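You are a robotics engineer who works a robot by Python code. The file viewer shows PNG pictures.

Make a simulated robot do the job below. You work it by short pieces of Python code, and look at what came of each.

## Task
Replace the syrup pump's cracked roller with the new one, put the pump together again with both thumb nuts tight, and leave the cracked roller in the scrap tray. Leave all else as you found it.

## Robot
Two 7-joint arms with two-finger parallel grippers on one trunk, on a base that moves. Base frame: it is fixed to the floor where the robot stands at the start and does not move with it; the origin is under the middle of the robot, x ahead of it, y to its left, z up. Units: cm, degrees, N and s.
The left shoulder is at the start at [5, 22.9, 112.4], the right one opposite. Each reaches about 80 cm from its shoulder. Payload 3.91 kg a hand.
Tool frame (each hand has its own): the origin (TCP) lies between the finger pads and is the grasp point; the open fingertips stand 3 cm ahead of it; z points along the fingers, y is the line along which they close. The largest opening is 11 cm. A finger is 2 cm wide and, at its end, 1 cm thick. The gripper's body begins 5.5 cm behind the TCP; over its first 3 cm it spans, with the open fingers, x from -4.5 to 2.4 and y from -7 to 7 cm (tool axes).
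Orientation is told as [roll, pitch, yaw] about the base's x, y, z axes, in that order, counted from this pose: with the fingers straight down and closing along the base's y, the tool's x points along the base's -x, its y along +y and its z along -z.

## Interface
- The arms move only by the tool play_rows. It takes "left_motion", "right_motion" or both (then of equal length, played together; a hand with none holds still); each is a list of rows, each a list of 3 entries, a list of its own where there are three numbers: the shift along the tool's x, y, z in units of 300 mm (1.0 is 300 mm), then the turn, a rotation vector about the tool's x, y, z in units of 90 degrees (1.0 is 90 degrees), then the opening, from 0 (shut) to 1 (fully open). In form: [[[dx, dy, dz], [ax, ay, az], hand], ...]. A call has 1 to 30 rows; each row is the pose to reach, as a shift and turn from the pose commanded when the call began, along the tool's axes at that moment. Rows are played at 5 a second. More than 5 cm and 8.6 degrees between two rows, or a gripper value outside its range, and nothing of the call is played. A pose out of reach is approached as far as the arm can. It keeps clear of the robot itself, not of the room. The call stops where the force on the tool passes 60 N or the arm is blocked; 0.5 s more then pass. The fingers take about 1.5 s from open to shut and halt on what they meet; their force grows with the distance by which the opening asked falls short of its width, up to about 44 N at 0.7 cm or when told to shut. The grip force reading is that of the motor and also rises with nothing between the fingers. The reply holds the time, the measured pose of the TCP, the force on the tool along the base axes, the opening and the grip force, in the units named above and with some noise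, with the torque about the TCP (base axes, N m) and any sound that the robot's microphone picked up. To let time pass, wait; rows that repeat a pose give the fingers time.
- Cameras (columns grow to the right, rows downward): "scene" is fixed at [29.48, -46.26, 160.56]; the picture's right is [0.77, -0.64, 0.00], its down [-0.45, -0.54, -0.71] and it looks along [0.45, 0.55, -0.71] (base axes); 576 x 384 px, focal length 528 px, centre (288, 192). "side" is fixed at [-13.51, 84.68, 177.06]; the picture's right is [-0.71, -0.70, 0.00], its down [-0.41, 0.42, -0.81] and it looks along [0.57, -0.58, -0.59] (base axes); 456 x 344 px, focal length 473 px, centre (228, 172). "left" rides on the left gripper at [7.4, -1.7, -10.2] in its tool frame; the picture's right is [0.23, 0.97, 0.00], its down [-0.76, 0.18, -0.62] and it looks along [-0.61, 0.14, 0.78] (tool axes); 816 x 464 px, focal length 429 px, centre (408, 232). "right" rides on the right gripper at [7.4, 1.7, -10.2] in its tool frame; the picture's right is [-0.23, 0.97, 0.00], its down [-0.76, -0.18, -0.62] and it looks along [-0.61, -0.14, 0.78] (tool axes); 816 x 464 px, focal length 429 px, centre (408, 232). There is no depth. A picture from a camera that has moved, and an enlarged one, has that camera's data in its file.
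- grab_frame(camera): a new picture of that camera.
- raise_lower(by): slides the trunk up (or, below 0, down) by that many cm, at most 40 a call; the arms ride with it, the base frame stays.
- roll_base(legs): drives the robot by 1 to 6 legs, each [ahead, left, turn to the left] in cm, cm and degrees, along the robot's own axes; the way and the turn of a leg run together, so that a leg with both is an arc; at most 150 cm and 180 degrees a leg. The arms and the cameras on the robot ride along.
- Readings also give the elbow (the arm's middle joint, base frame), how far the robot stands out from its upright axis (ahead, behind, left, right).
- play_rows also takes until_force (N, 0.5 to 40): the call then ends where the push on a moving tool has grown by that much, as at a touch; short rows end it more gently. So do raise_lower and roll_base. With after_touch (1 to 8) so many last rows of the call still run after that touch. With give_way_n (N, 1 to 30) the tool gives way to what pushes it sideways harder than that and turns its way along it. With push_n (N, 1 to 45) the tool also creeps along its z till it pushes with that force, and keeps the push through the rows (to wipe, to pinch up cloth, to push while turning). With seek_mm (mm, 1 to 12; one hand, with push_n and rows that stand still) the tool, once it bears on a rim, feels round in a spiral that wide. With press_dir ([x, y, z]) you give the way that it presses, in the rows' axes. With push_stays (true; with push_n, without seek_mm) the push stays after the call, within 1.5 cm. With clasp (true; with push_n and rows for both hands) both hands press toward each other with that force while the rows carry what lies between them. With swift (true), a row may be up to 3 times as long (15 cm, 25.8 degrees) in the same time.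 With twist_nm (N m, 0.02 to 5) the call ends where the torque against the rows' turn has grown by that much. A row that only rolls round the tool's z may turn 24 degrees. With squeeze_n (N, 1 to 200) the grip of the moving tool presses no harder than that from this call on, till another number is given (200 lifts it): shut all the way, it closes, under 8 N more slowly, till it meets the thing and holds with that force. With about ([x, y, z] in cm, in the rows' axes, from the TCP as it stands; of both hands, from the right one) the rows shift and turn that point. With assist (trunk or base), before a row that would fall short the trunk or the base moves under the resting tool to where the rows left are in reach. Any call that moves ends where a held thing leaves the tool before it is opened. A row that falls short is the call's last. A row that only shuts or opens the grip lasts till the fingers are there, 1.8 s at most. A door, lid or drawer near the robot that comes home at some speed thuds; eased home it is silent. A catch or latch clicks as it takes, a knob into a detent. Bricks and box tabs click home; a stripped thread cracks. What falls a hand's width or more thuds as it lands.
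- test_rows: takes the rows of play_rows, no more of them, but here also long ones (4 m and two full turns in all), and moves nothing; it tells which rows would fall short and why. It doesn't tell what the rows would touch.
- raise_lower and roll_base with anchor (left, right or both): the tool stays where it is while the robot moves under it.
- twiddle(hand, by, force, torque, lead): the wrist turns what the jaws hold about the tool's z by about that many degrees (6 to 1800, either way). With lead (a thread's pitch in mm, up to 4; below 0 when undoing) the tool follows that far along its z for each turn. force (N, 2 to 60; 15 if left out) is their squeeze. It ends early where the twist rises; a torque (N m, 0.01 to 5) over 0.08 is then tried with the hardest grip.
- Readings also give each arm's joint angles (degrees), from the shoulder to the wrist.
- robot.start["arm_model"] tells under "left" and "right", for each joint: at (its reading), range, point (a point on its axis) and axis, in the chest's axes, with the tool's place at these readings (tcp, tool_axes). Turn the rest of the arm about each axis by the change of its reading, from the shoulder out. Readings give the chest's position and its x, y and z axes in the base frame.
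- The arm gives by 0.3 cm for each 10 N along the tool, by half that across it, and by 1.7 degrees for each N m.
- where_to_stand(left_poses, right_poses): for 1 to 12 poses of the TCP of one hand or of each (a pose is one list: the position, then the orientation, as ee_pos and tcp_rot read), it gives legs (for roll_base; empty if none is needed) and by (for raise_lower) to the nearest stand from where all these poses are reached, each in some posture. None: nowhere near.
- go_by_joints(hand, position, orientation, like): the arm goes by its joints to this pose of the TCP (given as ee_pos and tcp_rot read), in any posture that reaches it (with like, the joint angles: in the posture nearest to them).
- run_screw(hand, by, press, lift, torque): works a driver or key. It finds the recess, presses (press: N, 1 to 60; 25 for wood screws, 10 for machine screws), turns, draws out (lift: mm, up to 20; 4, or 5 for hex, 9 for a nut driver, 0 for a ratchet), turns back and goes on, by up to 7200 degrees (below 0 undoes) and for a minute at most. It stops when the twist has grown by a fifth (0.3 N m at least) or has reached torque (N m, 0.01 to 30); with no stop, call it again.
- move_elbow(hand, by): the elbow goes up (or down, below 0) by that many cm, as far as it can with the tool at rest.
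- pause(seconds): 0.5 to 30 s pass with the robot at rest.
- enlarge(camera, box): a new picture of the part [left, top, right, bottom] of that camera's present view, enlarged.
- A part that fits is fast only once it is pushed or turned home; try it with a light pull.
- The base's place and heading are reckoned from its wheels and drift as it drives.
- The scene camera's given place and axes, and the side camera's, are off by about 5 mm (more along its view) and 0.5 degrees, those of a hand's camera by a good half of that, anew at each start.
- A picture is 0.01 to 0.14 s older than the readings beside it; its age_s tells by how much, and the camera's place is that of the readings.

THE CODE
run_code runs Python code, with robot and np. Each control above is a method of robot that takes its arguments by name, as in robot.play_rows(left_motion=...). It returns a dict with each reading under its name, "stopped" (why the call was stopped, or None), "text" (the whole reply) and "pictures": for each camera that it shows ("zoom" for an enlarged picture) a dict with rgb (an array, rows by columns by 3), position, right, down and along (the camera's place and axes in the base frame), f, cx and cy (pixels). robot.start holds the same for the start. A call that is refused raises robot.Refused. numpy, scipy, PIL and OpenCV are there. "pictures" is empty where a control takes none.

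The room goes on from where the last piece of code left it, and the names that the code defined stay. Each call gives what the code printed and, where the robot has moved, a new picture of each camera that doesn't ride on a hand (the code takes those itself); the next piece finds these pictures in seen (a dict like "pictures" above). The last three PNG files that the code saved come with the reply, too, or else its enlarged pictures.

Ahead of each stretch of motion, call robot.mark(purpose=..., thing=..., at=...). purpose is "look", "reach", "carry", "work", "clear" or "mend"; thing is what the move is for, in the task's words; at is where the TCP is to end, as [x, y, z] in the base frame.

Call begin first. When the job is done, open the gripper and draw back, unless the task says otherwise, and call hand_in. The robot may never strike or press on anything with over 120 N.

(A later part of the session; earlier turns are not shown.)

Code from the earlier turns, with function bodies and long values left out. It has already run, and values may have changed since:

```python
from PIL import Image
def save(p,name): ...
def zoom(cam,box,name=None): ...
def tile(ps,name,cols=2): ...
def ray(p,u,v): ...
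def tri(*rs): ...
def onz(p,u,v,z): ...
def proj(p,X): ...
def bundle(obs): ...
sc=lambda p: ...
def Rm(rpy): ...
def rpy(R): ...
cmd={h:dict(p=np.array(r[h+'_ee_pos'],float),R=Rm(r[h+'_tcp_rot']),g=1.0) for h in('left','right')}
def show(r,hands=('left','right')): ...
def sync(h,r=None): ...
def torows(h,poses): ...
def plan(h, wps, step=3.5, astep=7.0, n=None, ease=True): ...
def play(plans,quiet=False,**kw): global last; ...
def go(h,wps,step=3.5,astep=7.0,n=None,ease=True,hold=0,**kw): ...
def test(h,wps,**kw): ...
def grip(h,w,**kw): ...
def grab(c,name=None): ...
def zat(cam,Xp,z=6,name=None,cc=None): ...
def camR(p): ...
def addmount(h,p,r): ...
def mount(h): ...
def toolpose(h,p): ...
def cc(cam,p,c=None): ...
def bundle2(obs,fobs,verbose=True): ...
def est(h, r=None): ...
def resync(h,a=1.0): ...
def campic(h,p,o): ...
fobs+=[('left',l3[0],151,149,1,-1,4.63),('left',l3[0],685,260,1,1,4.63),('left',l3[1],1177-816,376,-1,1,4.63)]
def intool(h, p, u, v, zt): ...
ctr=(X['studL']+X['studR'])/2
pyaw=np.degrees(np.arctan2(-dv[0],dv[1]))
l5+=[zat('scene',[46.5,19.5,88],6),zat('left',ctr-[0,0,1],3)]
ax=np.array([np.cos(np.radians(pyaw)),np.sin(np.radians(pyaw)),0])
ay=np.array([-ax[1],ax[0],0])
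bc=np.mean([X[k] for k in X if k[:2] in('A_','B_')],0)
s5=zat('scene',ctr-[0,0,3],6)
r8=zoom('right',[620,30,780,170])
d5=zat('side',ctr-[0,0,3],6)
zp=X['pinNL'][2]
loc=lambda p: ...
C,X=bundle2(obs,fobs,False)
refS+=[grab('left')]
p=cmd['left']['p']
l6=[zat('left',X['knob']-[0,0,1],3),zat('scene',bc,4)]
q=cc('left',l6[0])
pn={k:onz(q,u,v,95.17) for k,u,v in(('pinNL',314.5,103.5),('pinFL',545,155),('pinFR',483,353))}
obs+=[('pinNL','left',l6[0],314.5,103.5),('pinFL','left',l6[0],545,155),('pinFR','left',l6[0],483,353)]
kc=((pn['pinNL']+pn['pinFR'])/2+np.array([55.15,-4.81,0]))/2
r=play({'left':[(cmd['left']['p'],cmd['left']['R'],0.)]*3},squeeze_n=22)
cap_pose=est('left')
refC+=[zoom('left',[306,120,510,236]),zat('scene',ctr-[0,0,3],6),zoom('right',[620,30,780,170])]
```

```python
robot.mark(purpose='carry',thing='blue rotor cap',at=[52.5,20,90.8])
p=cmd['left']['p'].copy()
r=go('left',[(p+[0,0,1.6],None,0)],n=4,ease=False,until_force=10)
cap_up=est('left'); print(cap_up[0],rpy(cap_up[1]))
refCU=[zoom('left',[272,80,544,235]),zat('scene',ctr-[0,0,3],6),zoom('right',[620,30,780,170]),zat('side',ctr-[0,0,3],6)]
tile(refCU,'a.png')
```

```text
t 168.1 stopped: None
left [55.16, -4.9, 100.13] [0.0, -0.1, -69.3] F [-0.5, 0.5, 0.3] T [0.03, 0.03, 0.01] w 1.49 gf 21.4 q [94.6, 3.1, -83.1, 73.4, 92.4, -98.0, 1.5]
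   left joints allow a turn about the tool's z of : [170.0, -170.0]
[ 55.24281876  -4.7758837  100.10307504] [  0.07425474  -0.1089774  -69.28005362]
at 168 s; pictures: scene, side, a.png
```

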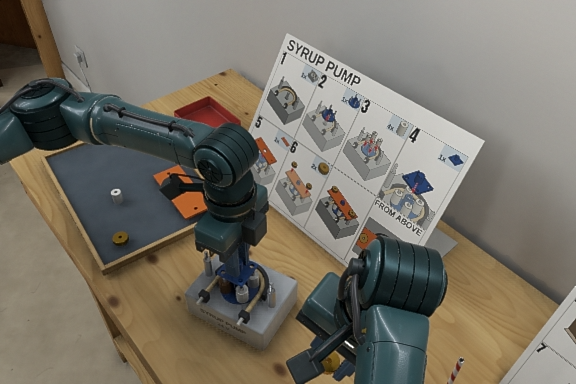

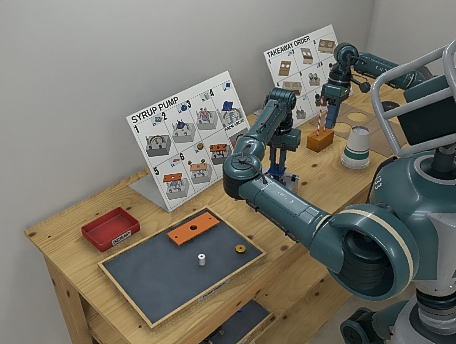

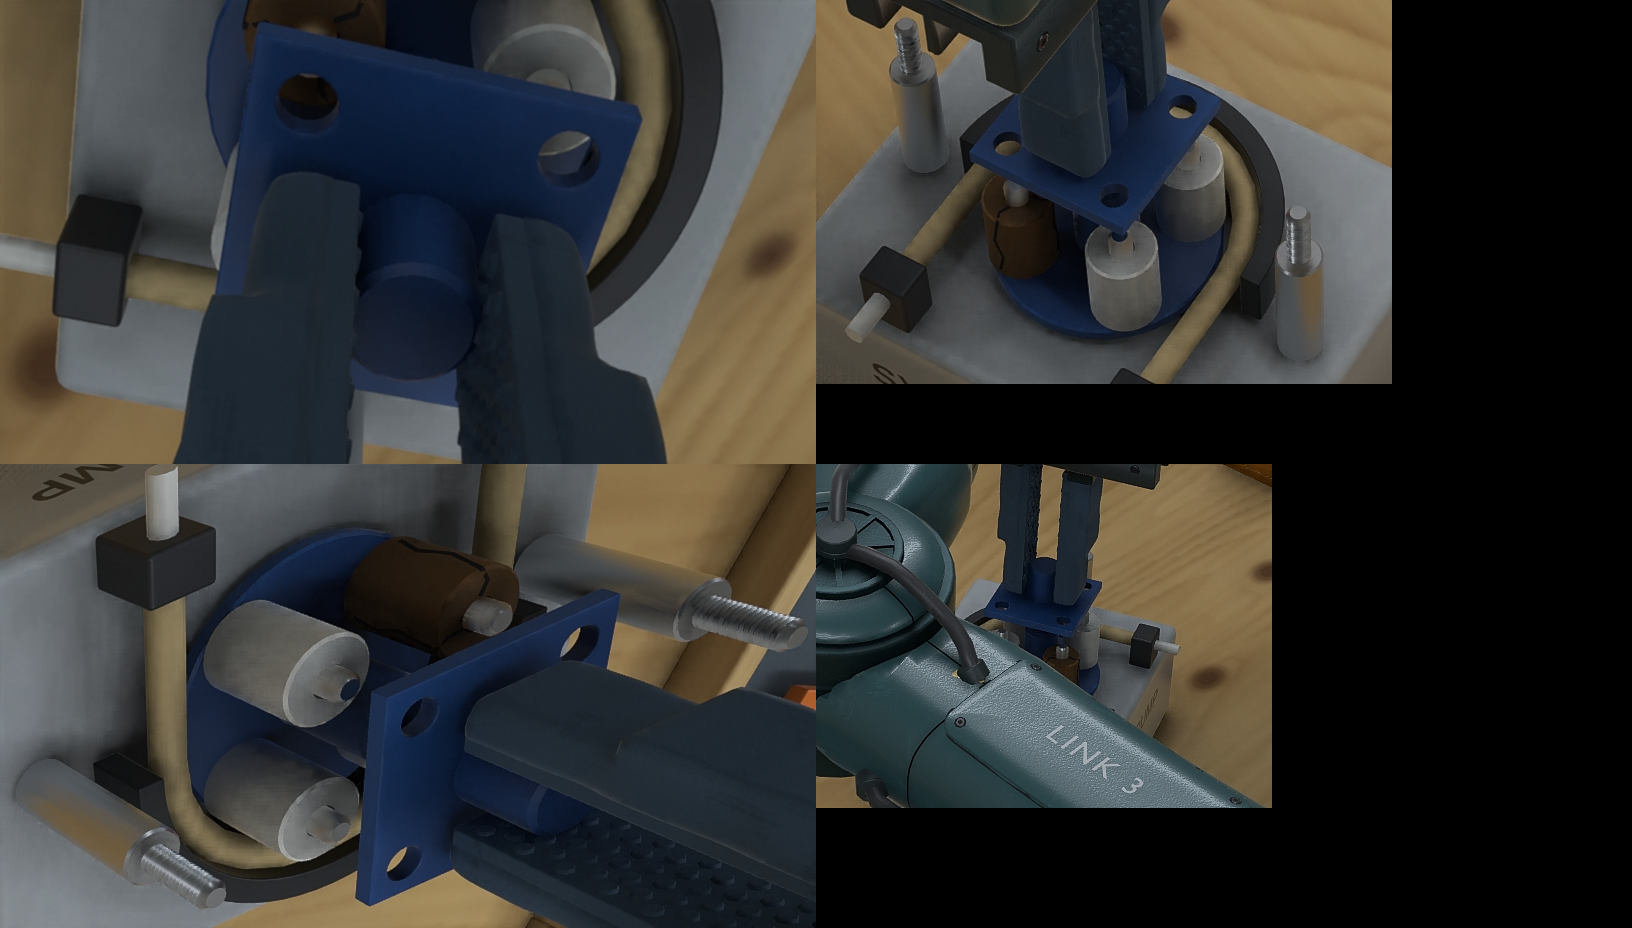

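```python
resync('left',0.7)
r=go('left',[([55.1,-4.3,103.2],None,0),([54,4,104],None,0),([52.7,17.5,98],None,0),([52.5,20,91.6],[0,0,pyaw-90],0)],step=3)
resync('left',0.7)
r=go('left',[([52.5,20,90.0],[0,0,pyaw-90],0)],n=10,ease=False,until_force=3)
cap_set=est('left'); print(cap_set[0],rpy(cap_set[1]))
s6=zat('scene',ctr-[0,0,3],6); r9=zoom('right',[620,30,780,170]); d6=zat('side',ctr-[0,0,3],6)
refCS=[zoom('left',[272,80,544,235])]
tile(refCS+[s6,r9,d6],'a.png')
```

```text
t 171.5 stopped: None
left [52.47, 19.95, 91.74] [-0.1, 0.1, -69.3] F [0.1, -0.3, -0.4] T [0.01, 0.01, -0.03] w 1.49 gf 21.3 q [83.4, 47.2, -84.0, 105.7, 86.0, -92.4, -11.2]
   left joints allow a turn about the tool's z of : [160.0, -180.0]
t 173.7 stopped: stopped in row 8 (left hand): the force on the tool changed by as much as was asked; the commanded pose now lies on the row's line, as far along as the tool got
left [52.45, 19.93, 90.77] [0.0, 0.1, -69.3] F [0.2, -0.3, 0.5] T [-0.01, -0.01, 0.0] w 1.49 gf 21.1 q [82.3, 47.0, -84.4, 105.3, 85.0, -91.5, -11.3]
   left joints allow a turn about the tool's z of : [160.0, -180.0]
   stopped in row 8 (left hand) : the force on the tool changed by as much as was asked; the commanded pose now lies on the row's line, as far along as the tool got
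[52.55185319 19.96451511 90.74329558] [  0.07762554   0.10808421 -69.27185192]
at 174 s; pictures: scene, side, a.png
```

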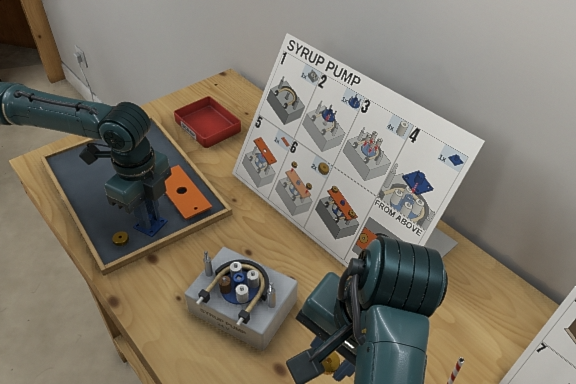

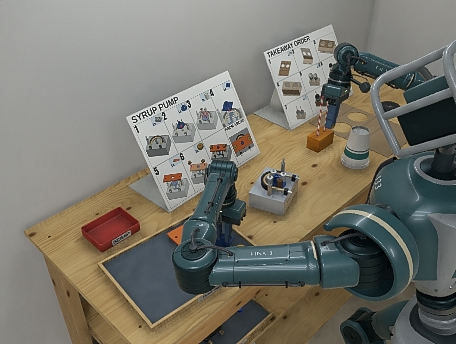

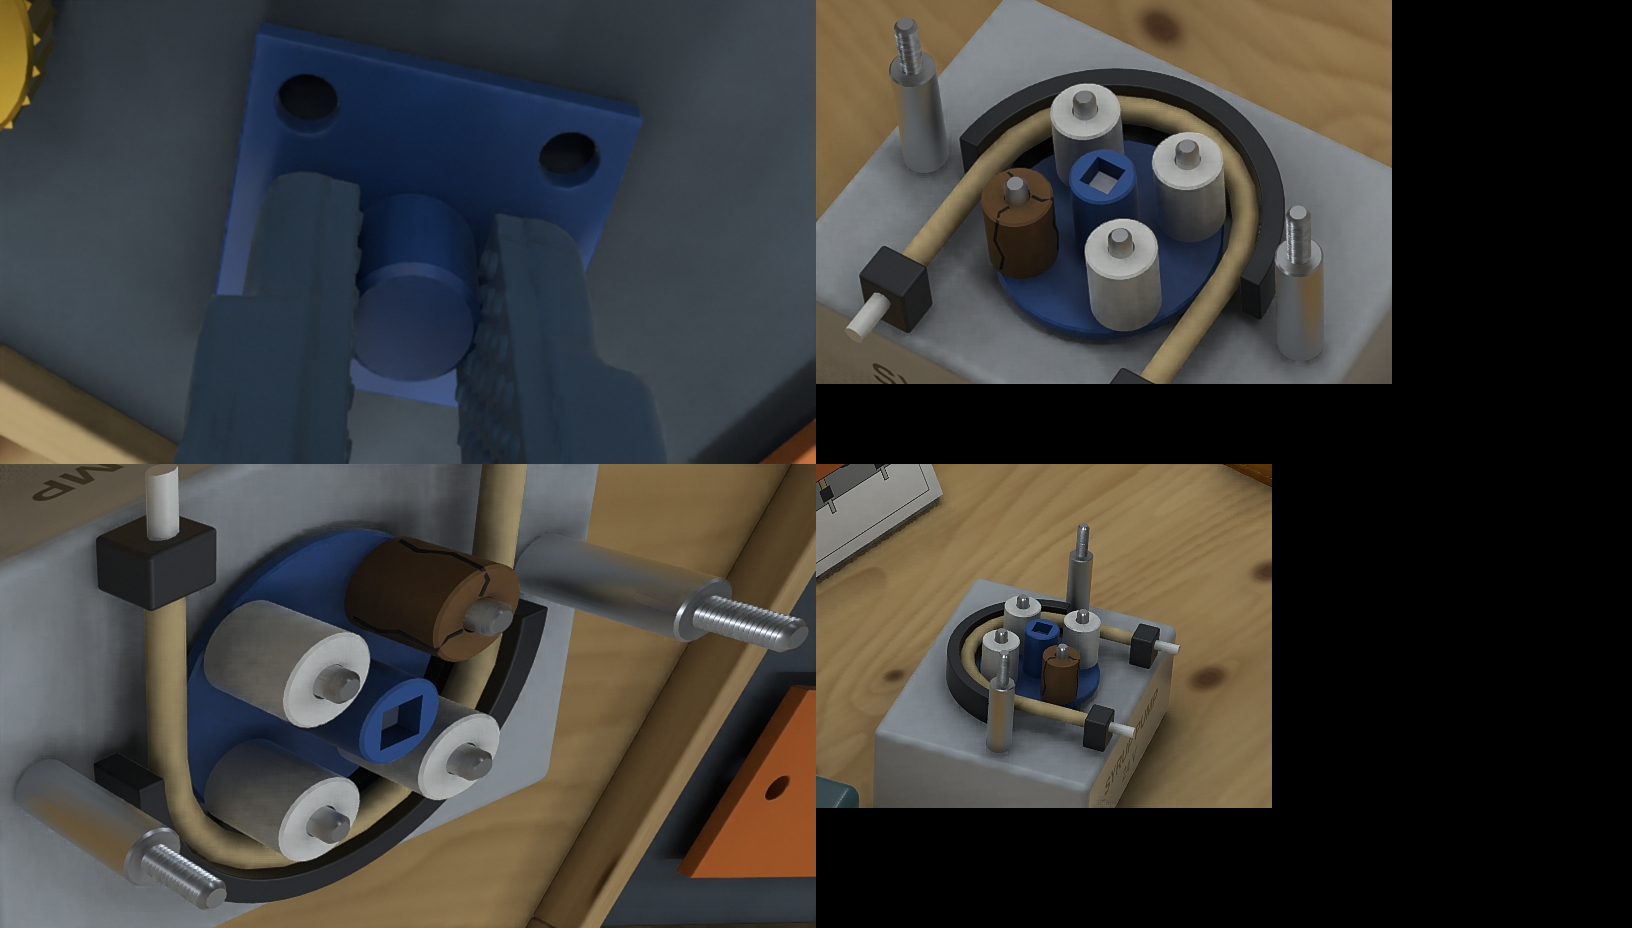

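```python
qs=cc('scene',s6); qr=cc('right',r9); qd=cc('side',d6)
print('wall end L outer',tri(ray(qs,146,139),ray(qr,547,143)))
print('wall end R outer',tri(ray(qs,1259-816,285),ray(qr,141,802-464)))
print('tube',tri(ray(qs,853-816,334),ray(qd,1133-816,733-464)))
print('hub top',tri(ray(qs,1102-816,175),ray(qd,1042-816,628-464),ray(qr,402,722-464)))
print('NR roller top',tri(ray(qs,1121-816,249),ray(qd,1082-816,622-464),ray(qr,329,680-464)))
q=cc('left',l5[1]); o,d=ray(q,1140-816,26); 
for z in(86.8,86.95,87.1): print(z,np.linalg.norm(onz(q,1118-816,29,z)[:2]-X['roller'][:2]))
print('tray',[X[k].round(1) for k in X if k[:2]=='T_'])
```

```text
wall end L outer (array([53.52, -0.66, 93.28]), [0.01, 0.01])
wall end R outer (array([56.73, -9.29, 93.58]), [0.11, 0.11])
tube (array([48.26, -3.53, 92.73]), [0.0, 0.0])
hub top (array([55.13, -4.81, 94.73]), [0.0, 0.01, 0.01])
NR roller top (array([54.23, -6.79, 94.55]), [0.02, 0.02, 0.03])
86.8 0.5951439856634617
86.95 0.7731240408475227
87.1 0.939421393090663
tray [array([82.3, 45.1, 88.9]), array([82.3, 32.6, 89. ]), array([72.8, 44.9, 89. ]), array([72.9, 32.5, 89.1])]
at 174 s; pictures: none, as the robot has not moved
```

```python
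resync('left')
robot.mark(purpose='clear',thing='blue rotor cap',at=[52.5,20,95])
r=grip('left',2.7)
refCS+=[zoom('left',[272,80,544,235])]
ryaw=pyaw-45; outw=-np.array([np.cos(np.radians(ryaw)),np.sin(np.radians(ryaw)),0])
pinL=np.array([53.15,-3.90,95.17]); rg=pinL+0.15*outw
robot.mark(purpose='reach',thing='cracked roller',at=[rg[0],rg[1],96.5])
p=cmd['left']['p']
r=go('left',[([p[0],p[1],95],None,2.7),([52.6,12.5,102],[0,0,-52],2.7),([53,-1.8,103],[0,0,-28],2.7),([rg[0],rg[1],99.5],[0,0,ryaw],2.7)])
print(est('left')[0],rpy(est('left')[1]))
l7=[zoom('left',[272,80,544,235]),zat('scene',ctr-[0,0,3],6),zoom('right',[620,30,780,170])]; addmount('left',l7[0],r)
tile(l7+refCS[1:],'a.png')
q=cc('left',l7[0]); print(proj(q,pinL))
```

```text
t 174.2 stopped: None
left [52.45, 19.93, 90.76] [0.0, 0.1, -69.3] F [-0.1, 0.1, 0.9] T [0.02, 0.05, -0.02] w 2.66 gf 0.1 q [82.3, 47.0, -84.4, 105.3, 85.0, -91.5, -11.3]
   left_mean force : [-0.03, 0.49, -0.26]
   right_mean force : [0.49, 0.12, -0.37]
   left joints allow a turn about the tool's z of : [160.0, -180.0]
t 177.3 stopped: None
left [52.82, -3.98, 99.39] [0.2, 0.2, -24.4] F [0.1, 0.0, 0.5] T [0.0, -0.01, -0.01] w 2.66 gf 0.1 q [93.9, 6.1, -83.2, 81.1, 92.9, -98.0, 51.1]
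   left joints allow a turn about the tool's z of : [220.0, -120.0]
[52.81885358 -3.93106963 99.43923127] [  0.18612136   0.2713744  -24.31252994]
[410.9 241.9]
at 177 s; pictures: scene, side, a.png
```

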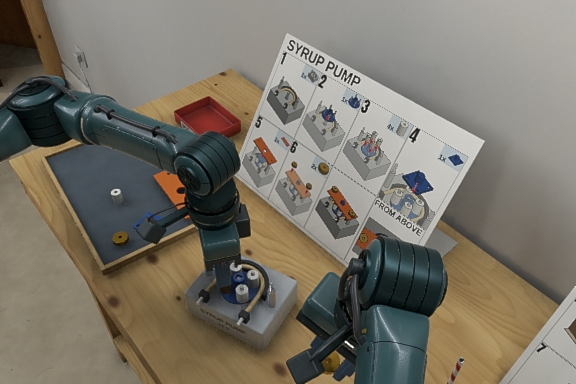

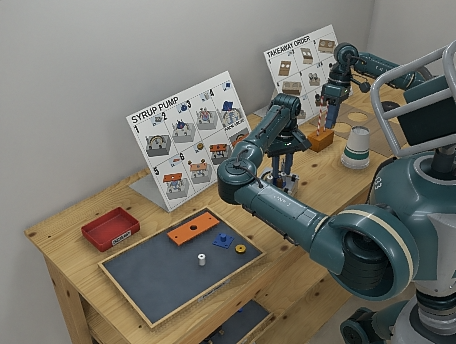

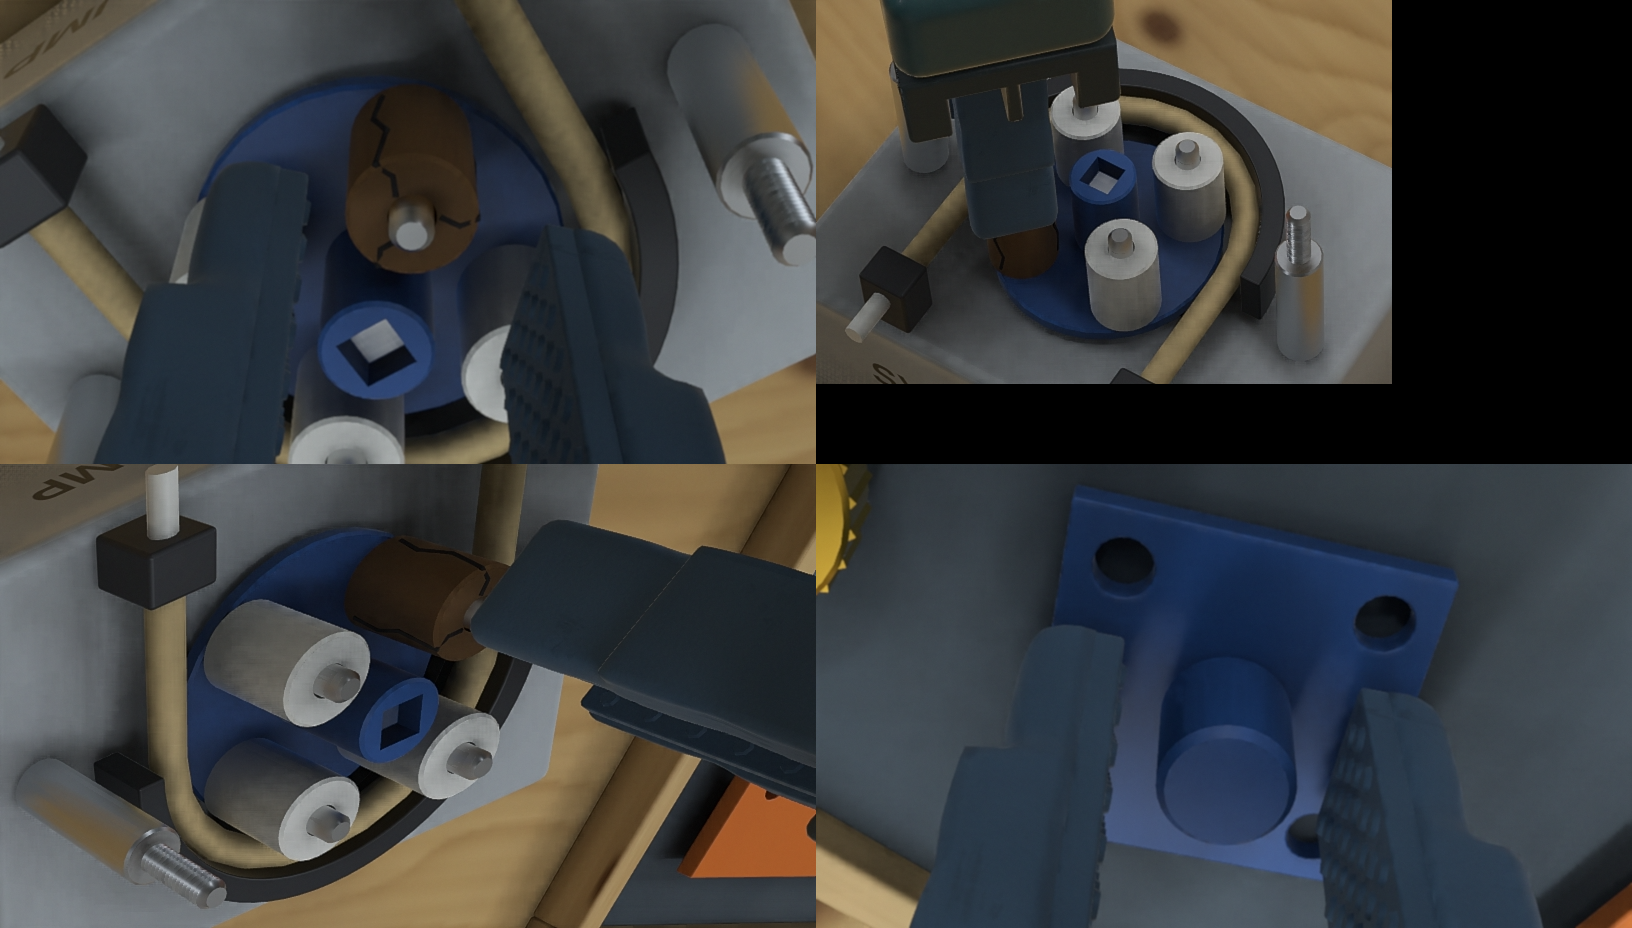

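```python
pv=onz(q,411.5,236,95.17); print(pv, toolpose('left',l7[0])[0])
obs+=[('pinNL','left',l7[0],411.5,236),('studL','left',l7[0],799,250)]
pinL=(pinL+pv)/2; rg=pinL+0.15*outw
resync('left',0.8)
r=go('left',[([rg[0],rg[1],98.3],[0,0,ryaw],2.7),([rg[0],rg[1],96.5],[0,0,ryaw],2.7)],n=6,until_force=5)
print(est('left')[0],rpy(est('left')[1]))
refR=[zoom('left',[306,120,510,236])]
if not r['stopped']:
    r=play({'left':[(cmd['left']['p'],cmd['left']['R'],0.)]*3},squeeze_n=15)
    rol_pose=est('left'); print(rol_pose[0],rpy(rol_pose[1]))
    refR+=[zoom('left',[306,120,510,236])]
    robot.mark(purpose='carry',thing='cracked roller',at=[76,38.5,90.8])
    p=cmd['left']['p'].copy()
    r=go('left',[(p+[0,0,4.0],None,0)],n=8,ease=False,until_force=10)
    rol_up=est('left'); print(rol_up[0],rpy(rol_up[1]))
    refR+=[zoom('left',[306,90,510,206]),zoom('right',[620,30,780,170])]
tile(refR,'a.png')
```

```text
[53.07 -3.88 95.17] [52.81803338 -3.89611474 99.47439297]
t 179.0 stopped: None
left [53.01, -3.62, 96.52] [-0.2, -0.2, -24.3] F [1.2, -0.2, 0.2] T [0.0, 0.01, 0.03] w 2.66 gf 0.1 q [90.9, 7.1, -84.8, 82.5, 90.0, -95.1, 51.1]
   left joints allow a turn about the tool's z of : [220.0, -120.0]
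[53.06471131 -3.65699619 96.42529006] [ -0.07329039  -0.25308425 -24.31968503]
t 180.6 stopped: None
left [53.0, -3.65, 96.5] [-0.1, -0.2, -24.4] F [-0.5, 0.5, -0.1] T [0.02, 0.02, -0.02] w 1.68 gf 12.7 q [90.9, 7.0, -84.8, 82.5, 89.9, -95.1, 51.1]
   left_mean force : [-0.15, -0.11, 0.16]
   right_mean force : [-0.13, -0.14, -0.46]
   left joints allow a turn about the tool's z of : [220.0, -120.0]
[53.05423587 -3.68705419 96.40495443] [-2.09504460e-02 -2.49880169e-01 -2.43748967e+01]
t 182.7 stopped: None
left [53.09, -3.79, 100.43] [-0.2, -0.2, -24.4] F [0.1, -0.1, -0.4] T [-0.02, 0.02, -0.03] w 1.68 gf 12.6 q [94.8, 6.5, -82.7, 81.1, 93.3, -98.2, 50.8]
   left joints allow a turn about the tool's z of : [220.0, -120.0]
[ 53.04636211  -3.76026167 100.41901511] [ -0.09142993  -0.20825632 -24.35884236]
at 183 s; pictures: scene, side, a.png
```

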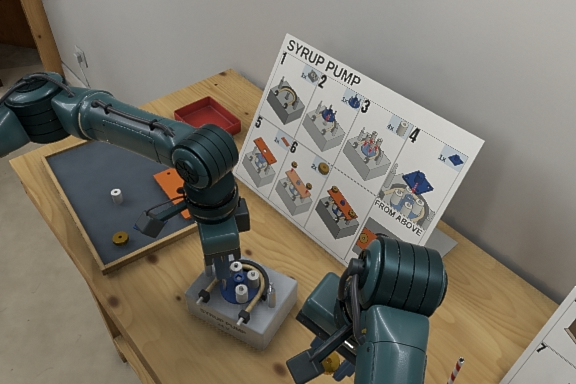

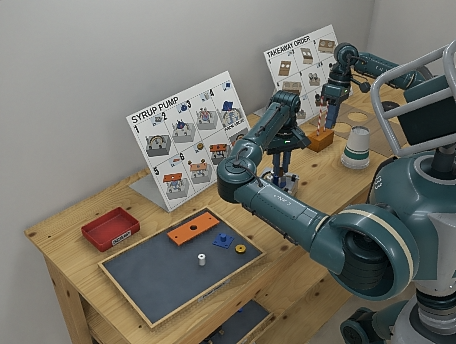

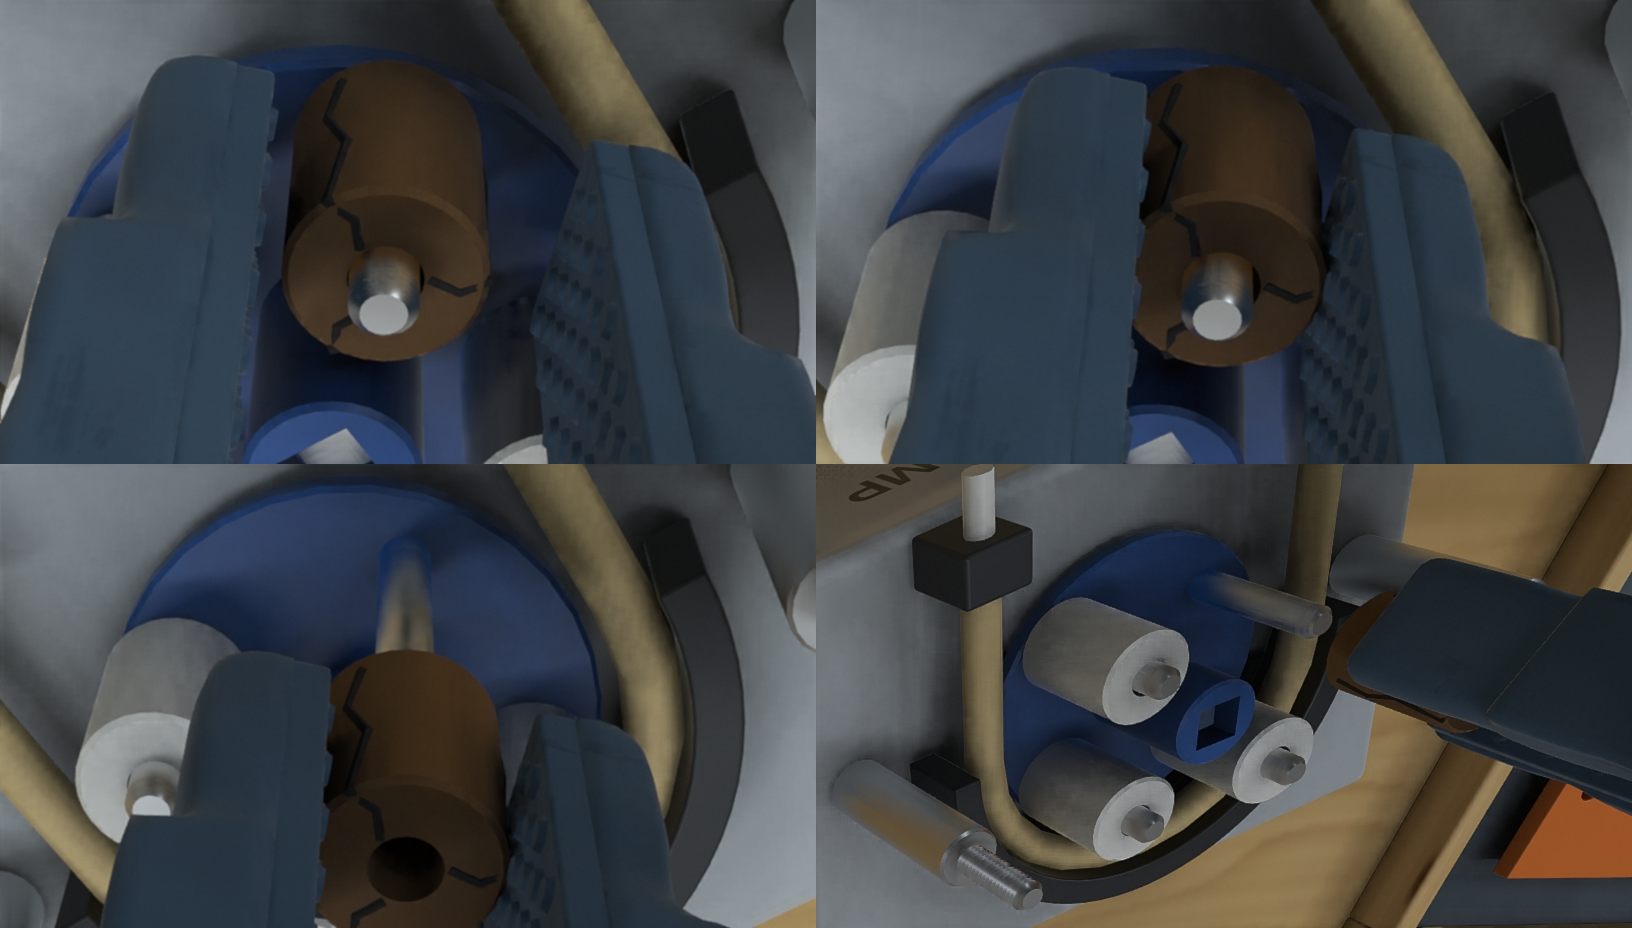

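```python
o=[0,-22,12]; zt=Rm(o)[:,2]; bot=np.array([76.8,38,86.7]); tp=bot-4.3*zt; print(tp)
resync('left',0.3); p=cmd['left']['p']
wps=[(p+[0,.3,3.2],[0,0,-23],0),([56,9,104.5],[0,-3,-14],0),([67,30,101],[0,-16,5],0),(tp+[-.3,-.2,5],o,0),(tp+[0,0,1],o,0)]
t=robot.test_rows(left_motion=torows('left',plan('left',wps+[(tp-[0,0,1],o,0)])))['text']; print(t)
if t.startswith('every row'):
    r=go('left',wps)
    r=go('left',[(tp-[0,0,1.0],o,0)],n=10,ease=False,until_force=2.5)
    print(est('left')[0])
    tile([grab('left'),zat('scene',bot,5),zat('side',bot,5)],'a.png')
```

```text
[75.22439168 37.66509411 90.68689057]
every row is in reach
t 187.5 stopped: None
left [75.07, 37.72, 91.56] [-0.1, -21.8, 12.3] F [-0.2, 0.2, 0.8] T [0.01, 0.04, -0.02] w 1.68 gf 12.1 q [83.0, 36.8, -80.7, 48.0, 73.5, -69.9, 24.6]
   left joints allow a turn about the tool's z of : [190.0, -150.0]
t 189.4 stopped: stopped in row 7 (left hand): the force on the tool changed by as much as was asked; the commanded pose now lies on the row's line, as far along as the tool got
left [75.21, 37.76, 90.55] [-0.1, -21.8, 12.4] F [0.8, 0.0, -0.3] T [-0.05, -0.03, -0.03] w 1.68 gf 12.2 q [82.0, 36.4, -80.5, 47.3, 73.3, -68.9, 24.4]
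   left joints allow a turn about the tool's z of : [190.0, -150.0]
   stopped in row 7 (left hand) : the force on the tool changed by as much as was asked; the commanded pose now lies on the row's line, as far along as the tool got
[75.28623221 37.71744584 90.55720712]
at 189 s; pictures: scene, side, a.png
```

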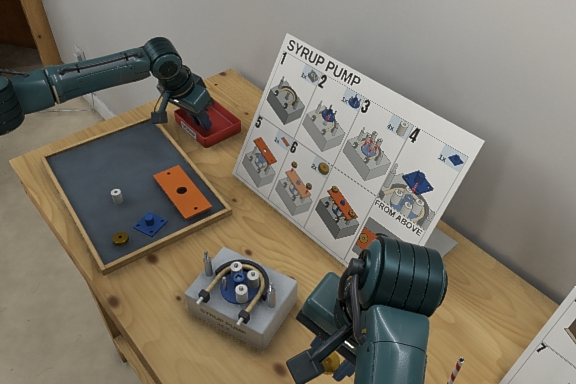

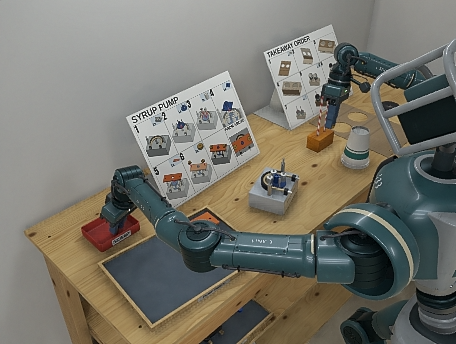

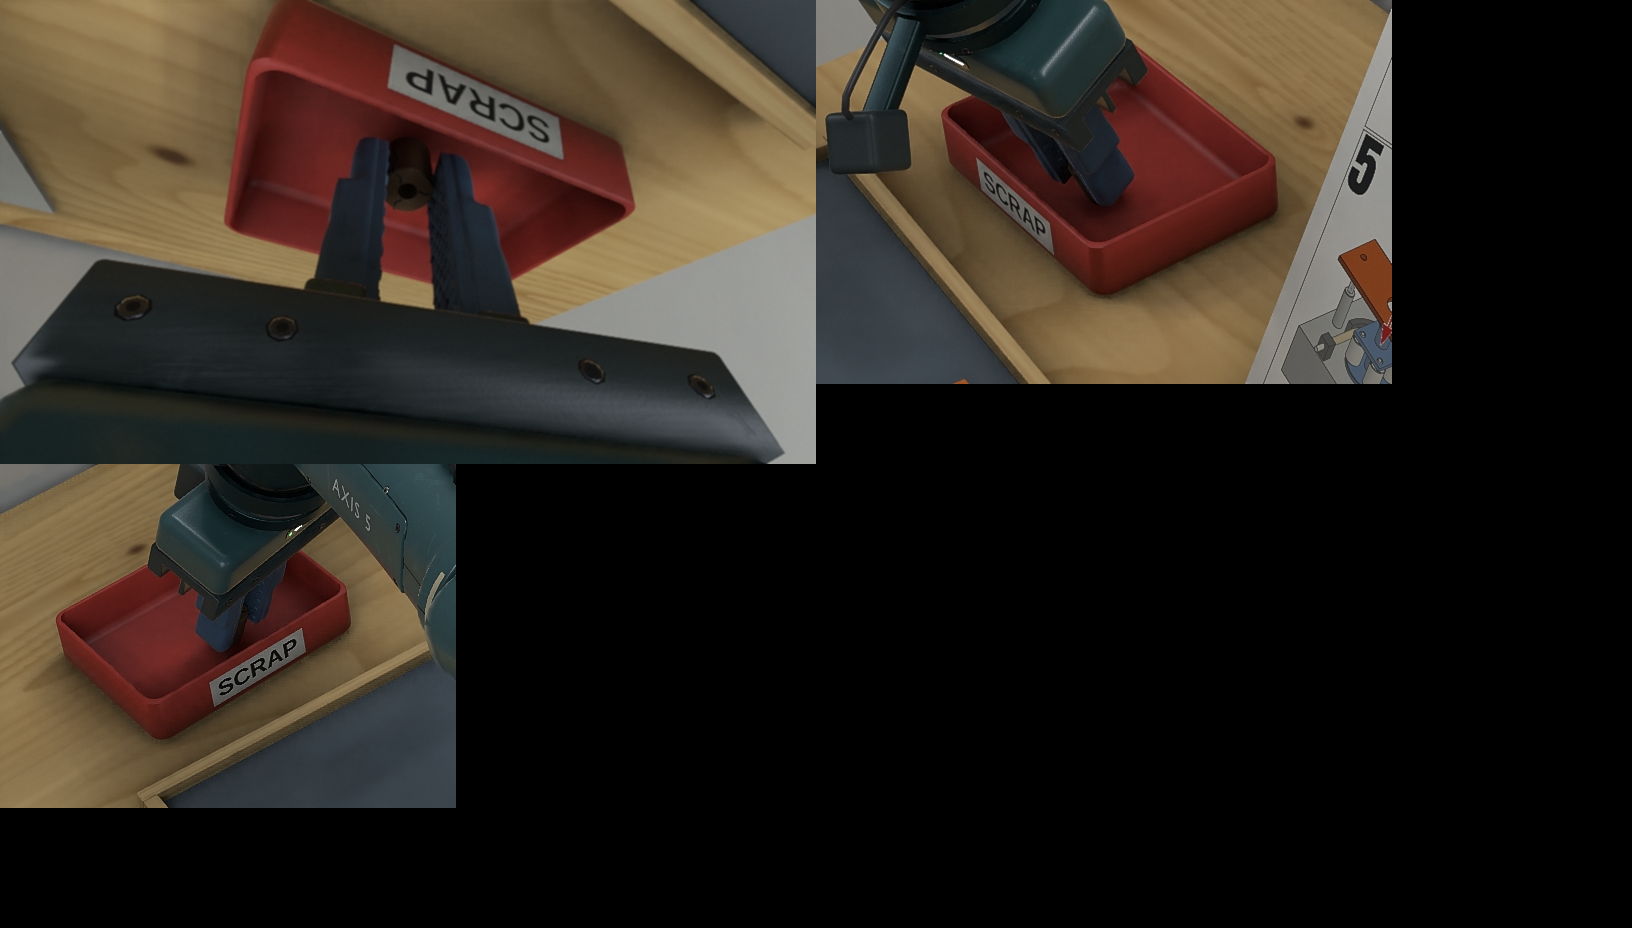

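```python
resync('left')
robot.mark(purpose='clear',thing='cracked roller',at=[73,37.3,96])
r=grip('left',3.4)
nr=X['roller']+0.12*outw
robot.mark(purpose='reach',thing='new roller',at=[nr[0],nr[1],91.25])
r=go('left',[([73.2,37.3,96],[0,-21,11],3.4),([62,33,99.5],[0,-9,-7],3.4),([nr[0]+1,nr[1]+.3,97],[0,0,ryaw+1],3.2),([nr[0],nr[1],93.6],[0,0,ryaw],3.2)])
print(est('left')[0],rpy(est('left')[1]))
l8=zoom('left',[306,90,510,206]); addmount('left',l8,r)
s7=zat('scene',ctr-[0,0,3],6); r10=zoom('right',[620,30,780,170]); d7=zat('side',ctr-[0,0,3],6)
tile([l8,s7,r10,zat('scene',bot,5)],'a.png'); print(proj(cc('left',l8),X['roller']))
```

```text
t 189.9 stopped: None
left [75.21, 37.77, 90.54] [-0.1, -21.8, 12.4] F [1.0, 0.1, 0.5] T [-0.01, 0.0, -0.01] w 3.4 gf 0.0 q [82.0, 36.4, -80.5, 47.3, 73.3, -68.9, 24.4]
   left_mean force : [0.36, -0.2, 0.0]
   right_mean force : [-0.04, -0.3, -0.43]
   left joints allow a turn about the tool's z of : [190.0, -150.0]
t 192.9 stopped: None
left [50.48, 29.41, 93.52] [0.2, -0.1, -24.3] F [-0.1, -0.2, 0.2] T [-0.01, -0.03, -0.01] w 3.4 gf 0.1 q [81.9, 62.9, -79.7, 109.5, 87.4, -94.1, 21.8]
   left joints allow a turn about the tool's z of : [190.0, -150.0]
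[50.51418359 29.45876884 93.47270292] [  0.23569186  -0.11777617 -24.30662618]
[388.5 285.5]
at 193 s; pictures: scene, side, a.png
```

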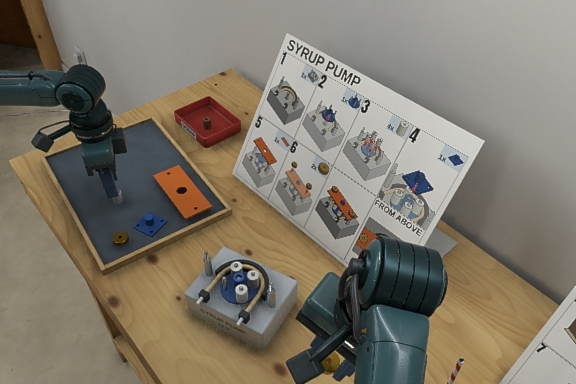

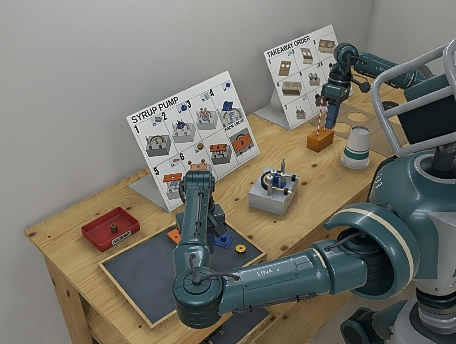

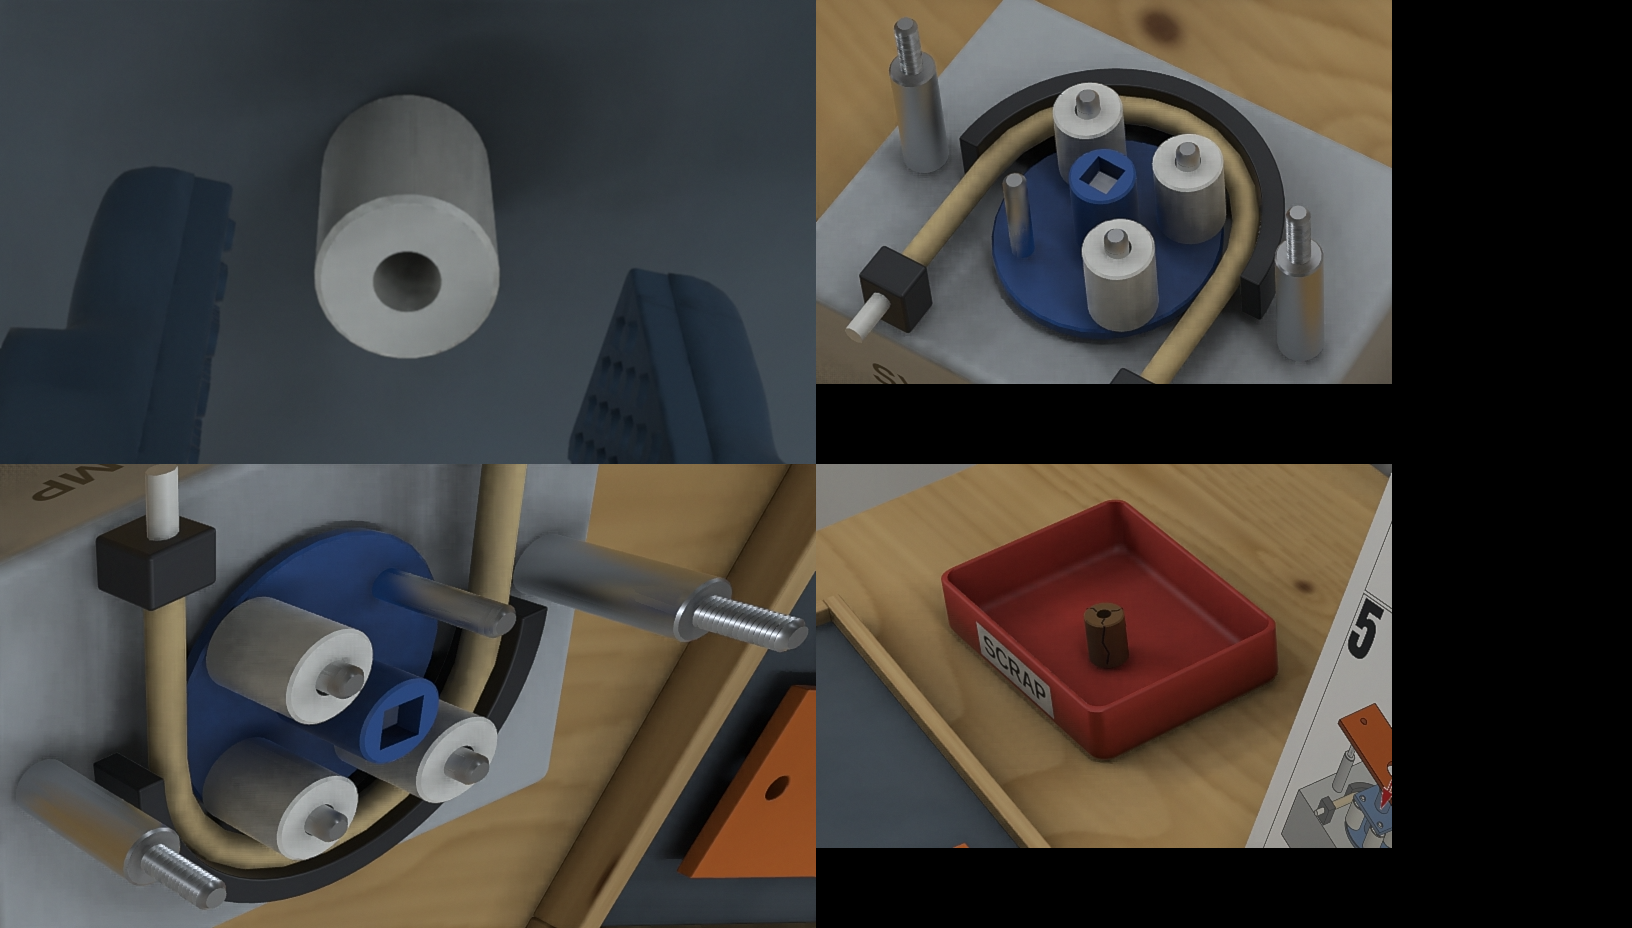

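```python
import cv2
def gray(p): return cv2.GaussianBlur(cv2.cvtColor(np.asarray(p['rgb']).astype(np.uint8),cv2.COLOR_RGB2GRAY).astype(np.float32),(0,0),0.8)
def track(a,b,u,v,h=12,s=12):
    A=gray(a);B=gray(b);u=int(round(u));v=int(round(v))
    m=cv2.matchTemplate(B[v-h-s:v+h+s+1,u-h-s:u+h+s+1],A[v-h:v+h+1,u-h:u+h+1],cv2.TM_CCOEFF_NORMED)
    j,i=np.unravel_index(m.argmax(),m.shape)
    f=lambda l,c,r_:0.5*(l-r_)/(l-2*c+r_)
    di=f(*m[j,i-1:i+2]) if 0<i<2*s else 0; dj=f(*m[j-1:j+2,i]) if 0<j<2*s else 0
    return np.array([i-s+di,j-s+dj]),m.max()
def rotor(pairs):
    out=[]
    for cam,a,b in pairs:
        D=[]
        for k in('pinNL','pinNR','pinFR','pinFL'):
            qa=cc(cam,a); u,v=proj(qa,X[k]); d,m=track(a,b,u,v,h=11 if cam=='scene' else 16)
            o0,d0=ray(qa,u,v); o1,d1_=ray(qa,u+d[0],v+d[1]); sh=(o1+d1_*(95.17-o1[2])/d1_[2])-(o0+d0*(95.17-o0[2])/d0[2])
            D.append(sh); print(cam,k,d.round(1),round(float(m),2),sh.round(3))
        D=np.array(D); P=np.array([X[k] for k in('pinNL','pinNR','pinFR','pinFL')]); P=P-P.mean(0)
        th=np.degrees(np.sum(P[:,0]*D[:,1]-P[:,1]*D[:,0])/np.sum(P[:,:2]**2)); print(' shift',D.mean(0).round(3),'turn',round(th,2)); out.append((D,th))
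    return out
ro=rotor([('scene',s6,s7),('right',r9,r10)])
nrp=onz(cc('left',l8),407,282,89.35); print(nrp)
nr=nrp+0.12*outw
resync('left',0.5)
r=go('left',[([nr[0],nr[1],91.25],[0,0,ryaw],2.8)],n=4)
r=play({'left':[(cmd['left']['p'],cmd['left']['R'],0.)]*3},squeeze_n=20)
nr_pose=est('left'); print(nr_pose[0],rpy(nr_pose[1]))
l9=zoom('left',[306,120,510,236]); tile([l9,refR[1]],'a.png')
```

```text
scene pinNL [-0.8 -3.1] 0.9 [0.04  0.091 0.   ]
scene pinNR [-4.   0.4] 0.99 [-0.084  0.052  0.   ]
scene pinFR [0.5 2.5] 0.98 [-0.036 -0.069  0.   ]
scene pinFL [ 3.3 -1.1] 0.99 [ 0.087 -0.026  0.   ]
 shift [0.002 0.012 0.   ] turn -2.38
right pinNL [2.1 2.3] 0.91 [0.046 0.073 0.   ]
right pinNR [ 3.7 -5.1] 0.98 [-0.092  0.041  0.   ]
right pinFR [-1.7  0.2] 0.94 [-0.   -0.04  0.  ]
right pinFL [-3.1  4.2] 1.0 [ 0.083 -0.033  0.   ]
 shift [0.009 0.01  0.   ] turn -2.03
[50.77 29.47 89.35]
t 194.2 stopped: None
left [50.54, 29.5, 91.25] [0.2, -0.1, -24.3] F [-0.6, -0.3, -0.2] T [0.01, 0.01, 0.02] w 2.77 gf 0.0 q [79.2, 62.9, -80.7, 109.1, 85.1, -91.3, 21.5]
   left joints allow a turn about the tool's z of : [190.0, -150.0]
t 195.5 stopped: None
left [50.56, 29.5, 91.23] [0.0, 0.0, -24.3] F [-0.4, -0.7, 0.6] T [-0.01, -0.01, -0.02] w 1.7 gf 17.0 q [79.1, 62.8, -80.6, 108.9, 85.2, -91.3, 21.3]
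   left_mean force : [0.16, -0.08, 0.07]
   right_mean force : [0.16, -0.23, -0.56]
   left joints allow a turn about the tool's z of : [190.0, -150.0]
[50.57445043 29.48259334 91.19672553] [-2.32385025e-02 -8.70690229e-03 -2.42984954e+01]
at 196 s; pictures: scene, side, a.png
```

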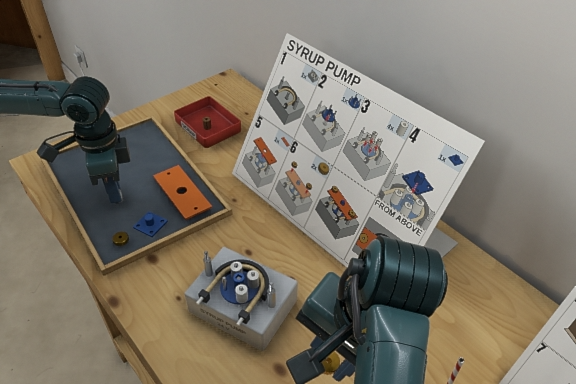

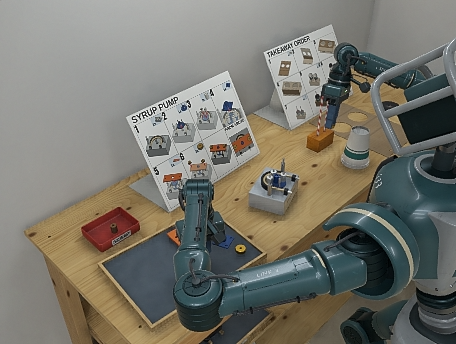

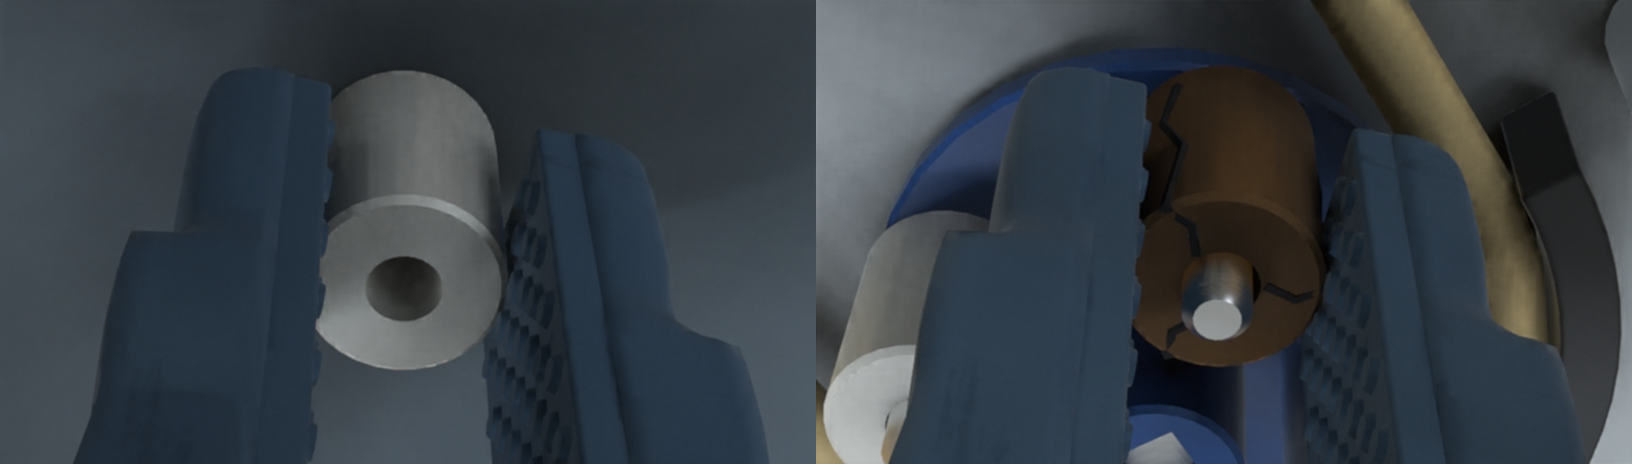

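```python
rt=intool('left',l9,404,289,1.87); print(rt)
pinN=pinL+[0.05,0.083,0]; tg=pinN-Rm([0,0,ryaw])@np.array([rt[0],rt[1],0]); print(tg)
robot.mark(purpose='carry',thing='new roller',at=[tg[0],tg[1],96.45])
p=cmd['left']['p']
r=go('left',[(p+[0,-.3,5],None,0),([51.5,18,102.5],None,0),([52.7,1,104.3],None,0),([tg[0],tg[1]+.1,102.6],None,0),([tg[0],tg[1],100.2],[0,0,ryaw],0)],step=3)
e=est('left'); print(e[0],rpy(e[1]))
l10=[zoom('left',[306,90,510,206]),refR[2],zoom('right',[620,30,780,170]),refR[3]]
tile(l10,'a.png'); print(toolpose('left',l10[0])[0],toolpose('left',refR[2])[0])
```

```text
[-0.211  0.022  1.87 ]
[52.95860657 -3.74032401 95.17      ]
t 199.7 stopped: None
left [52.67, -3.77, 100.25] [0.0, 0.0, -24.4] F [0.2, 0.2, -1.0] T [-0.02, 0.03, 0.01] w 1.7 gf 16.8 q [96.1, 7.0, -85.2, 82.2, 95.3, -96.2, 51.4]
   left joints allow a turn about the tool's z of : [220.0, -120.0]
[ 52.68521039  -3.74470574 100.25405878] [  0.04141555  -0.05118461 -24.38521886]
[ 52.70042079  -3.71941148 100.25811756] [ 52.99416969  -3.74266786 100.41989894]
at 200 s; pictures: scene, side, a.png
```

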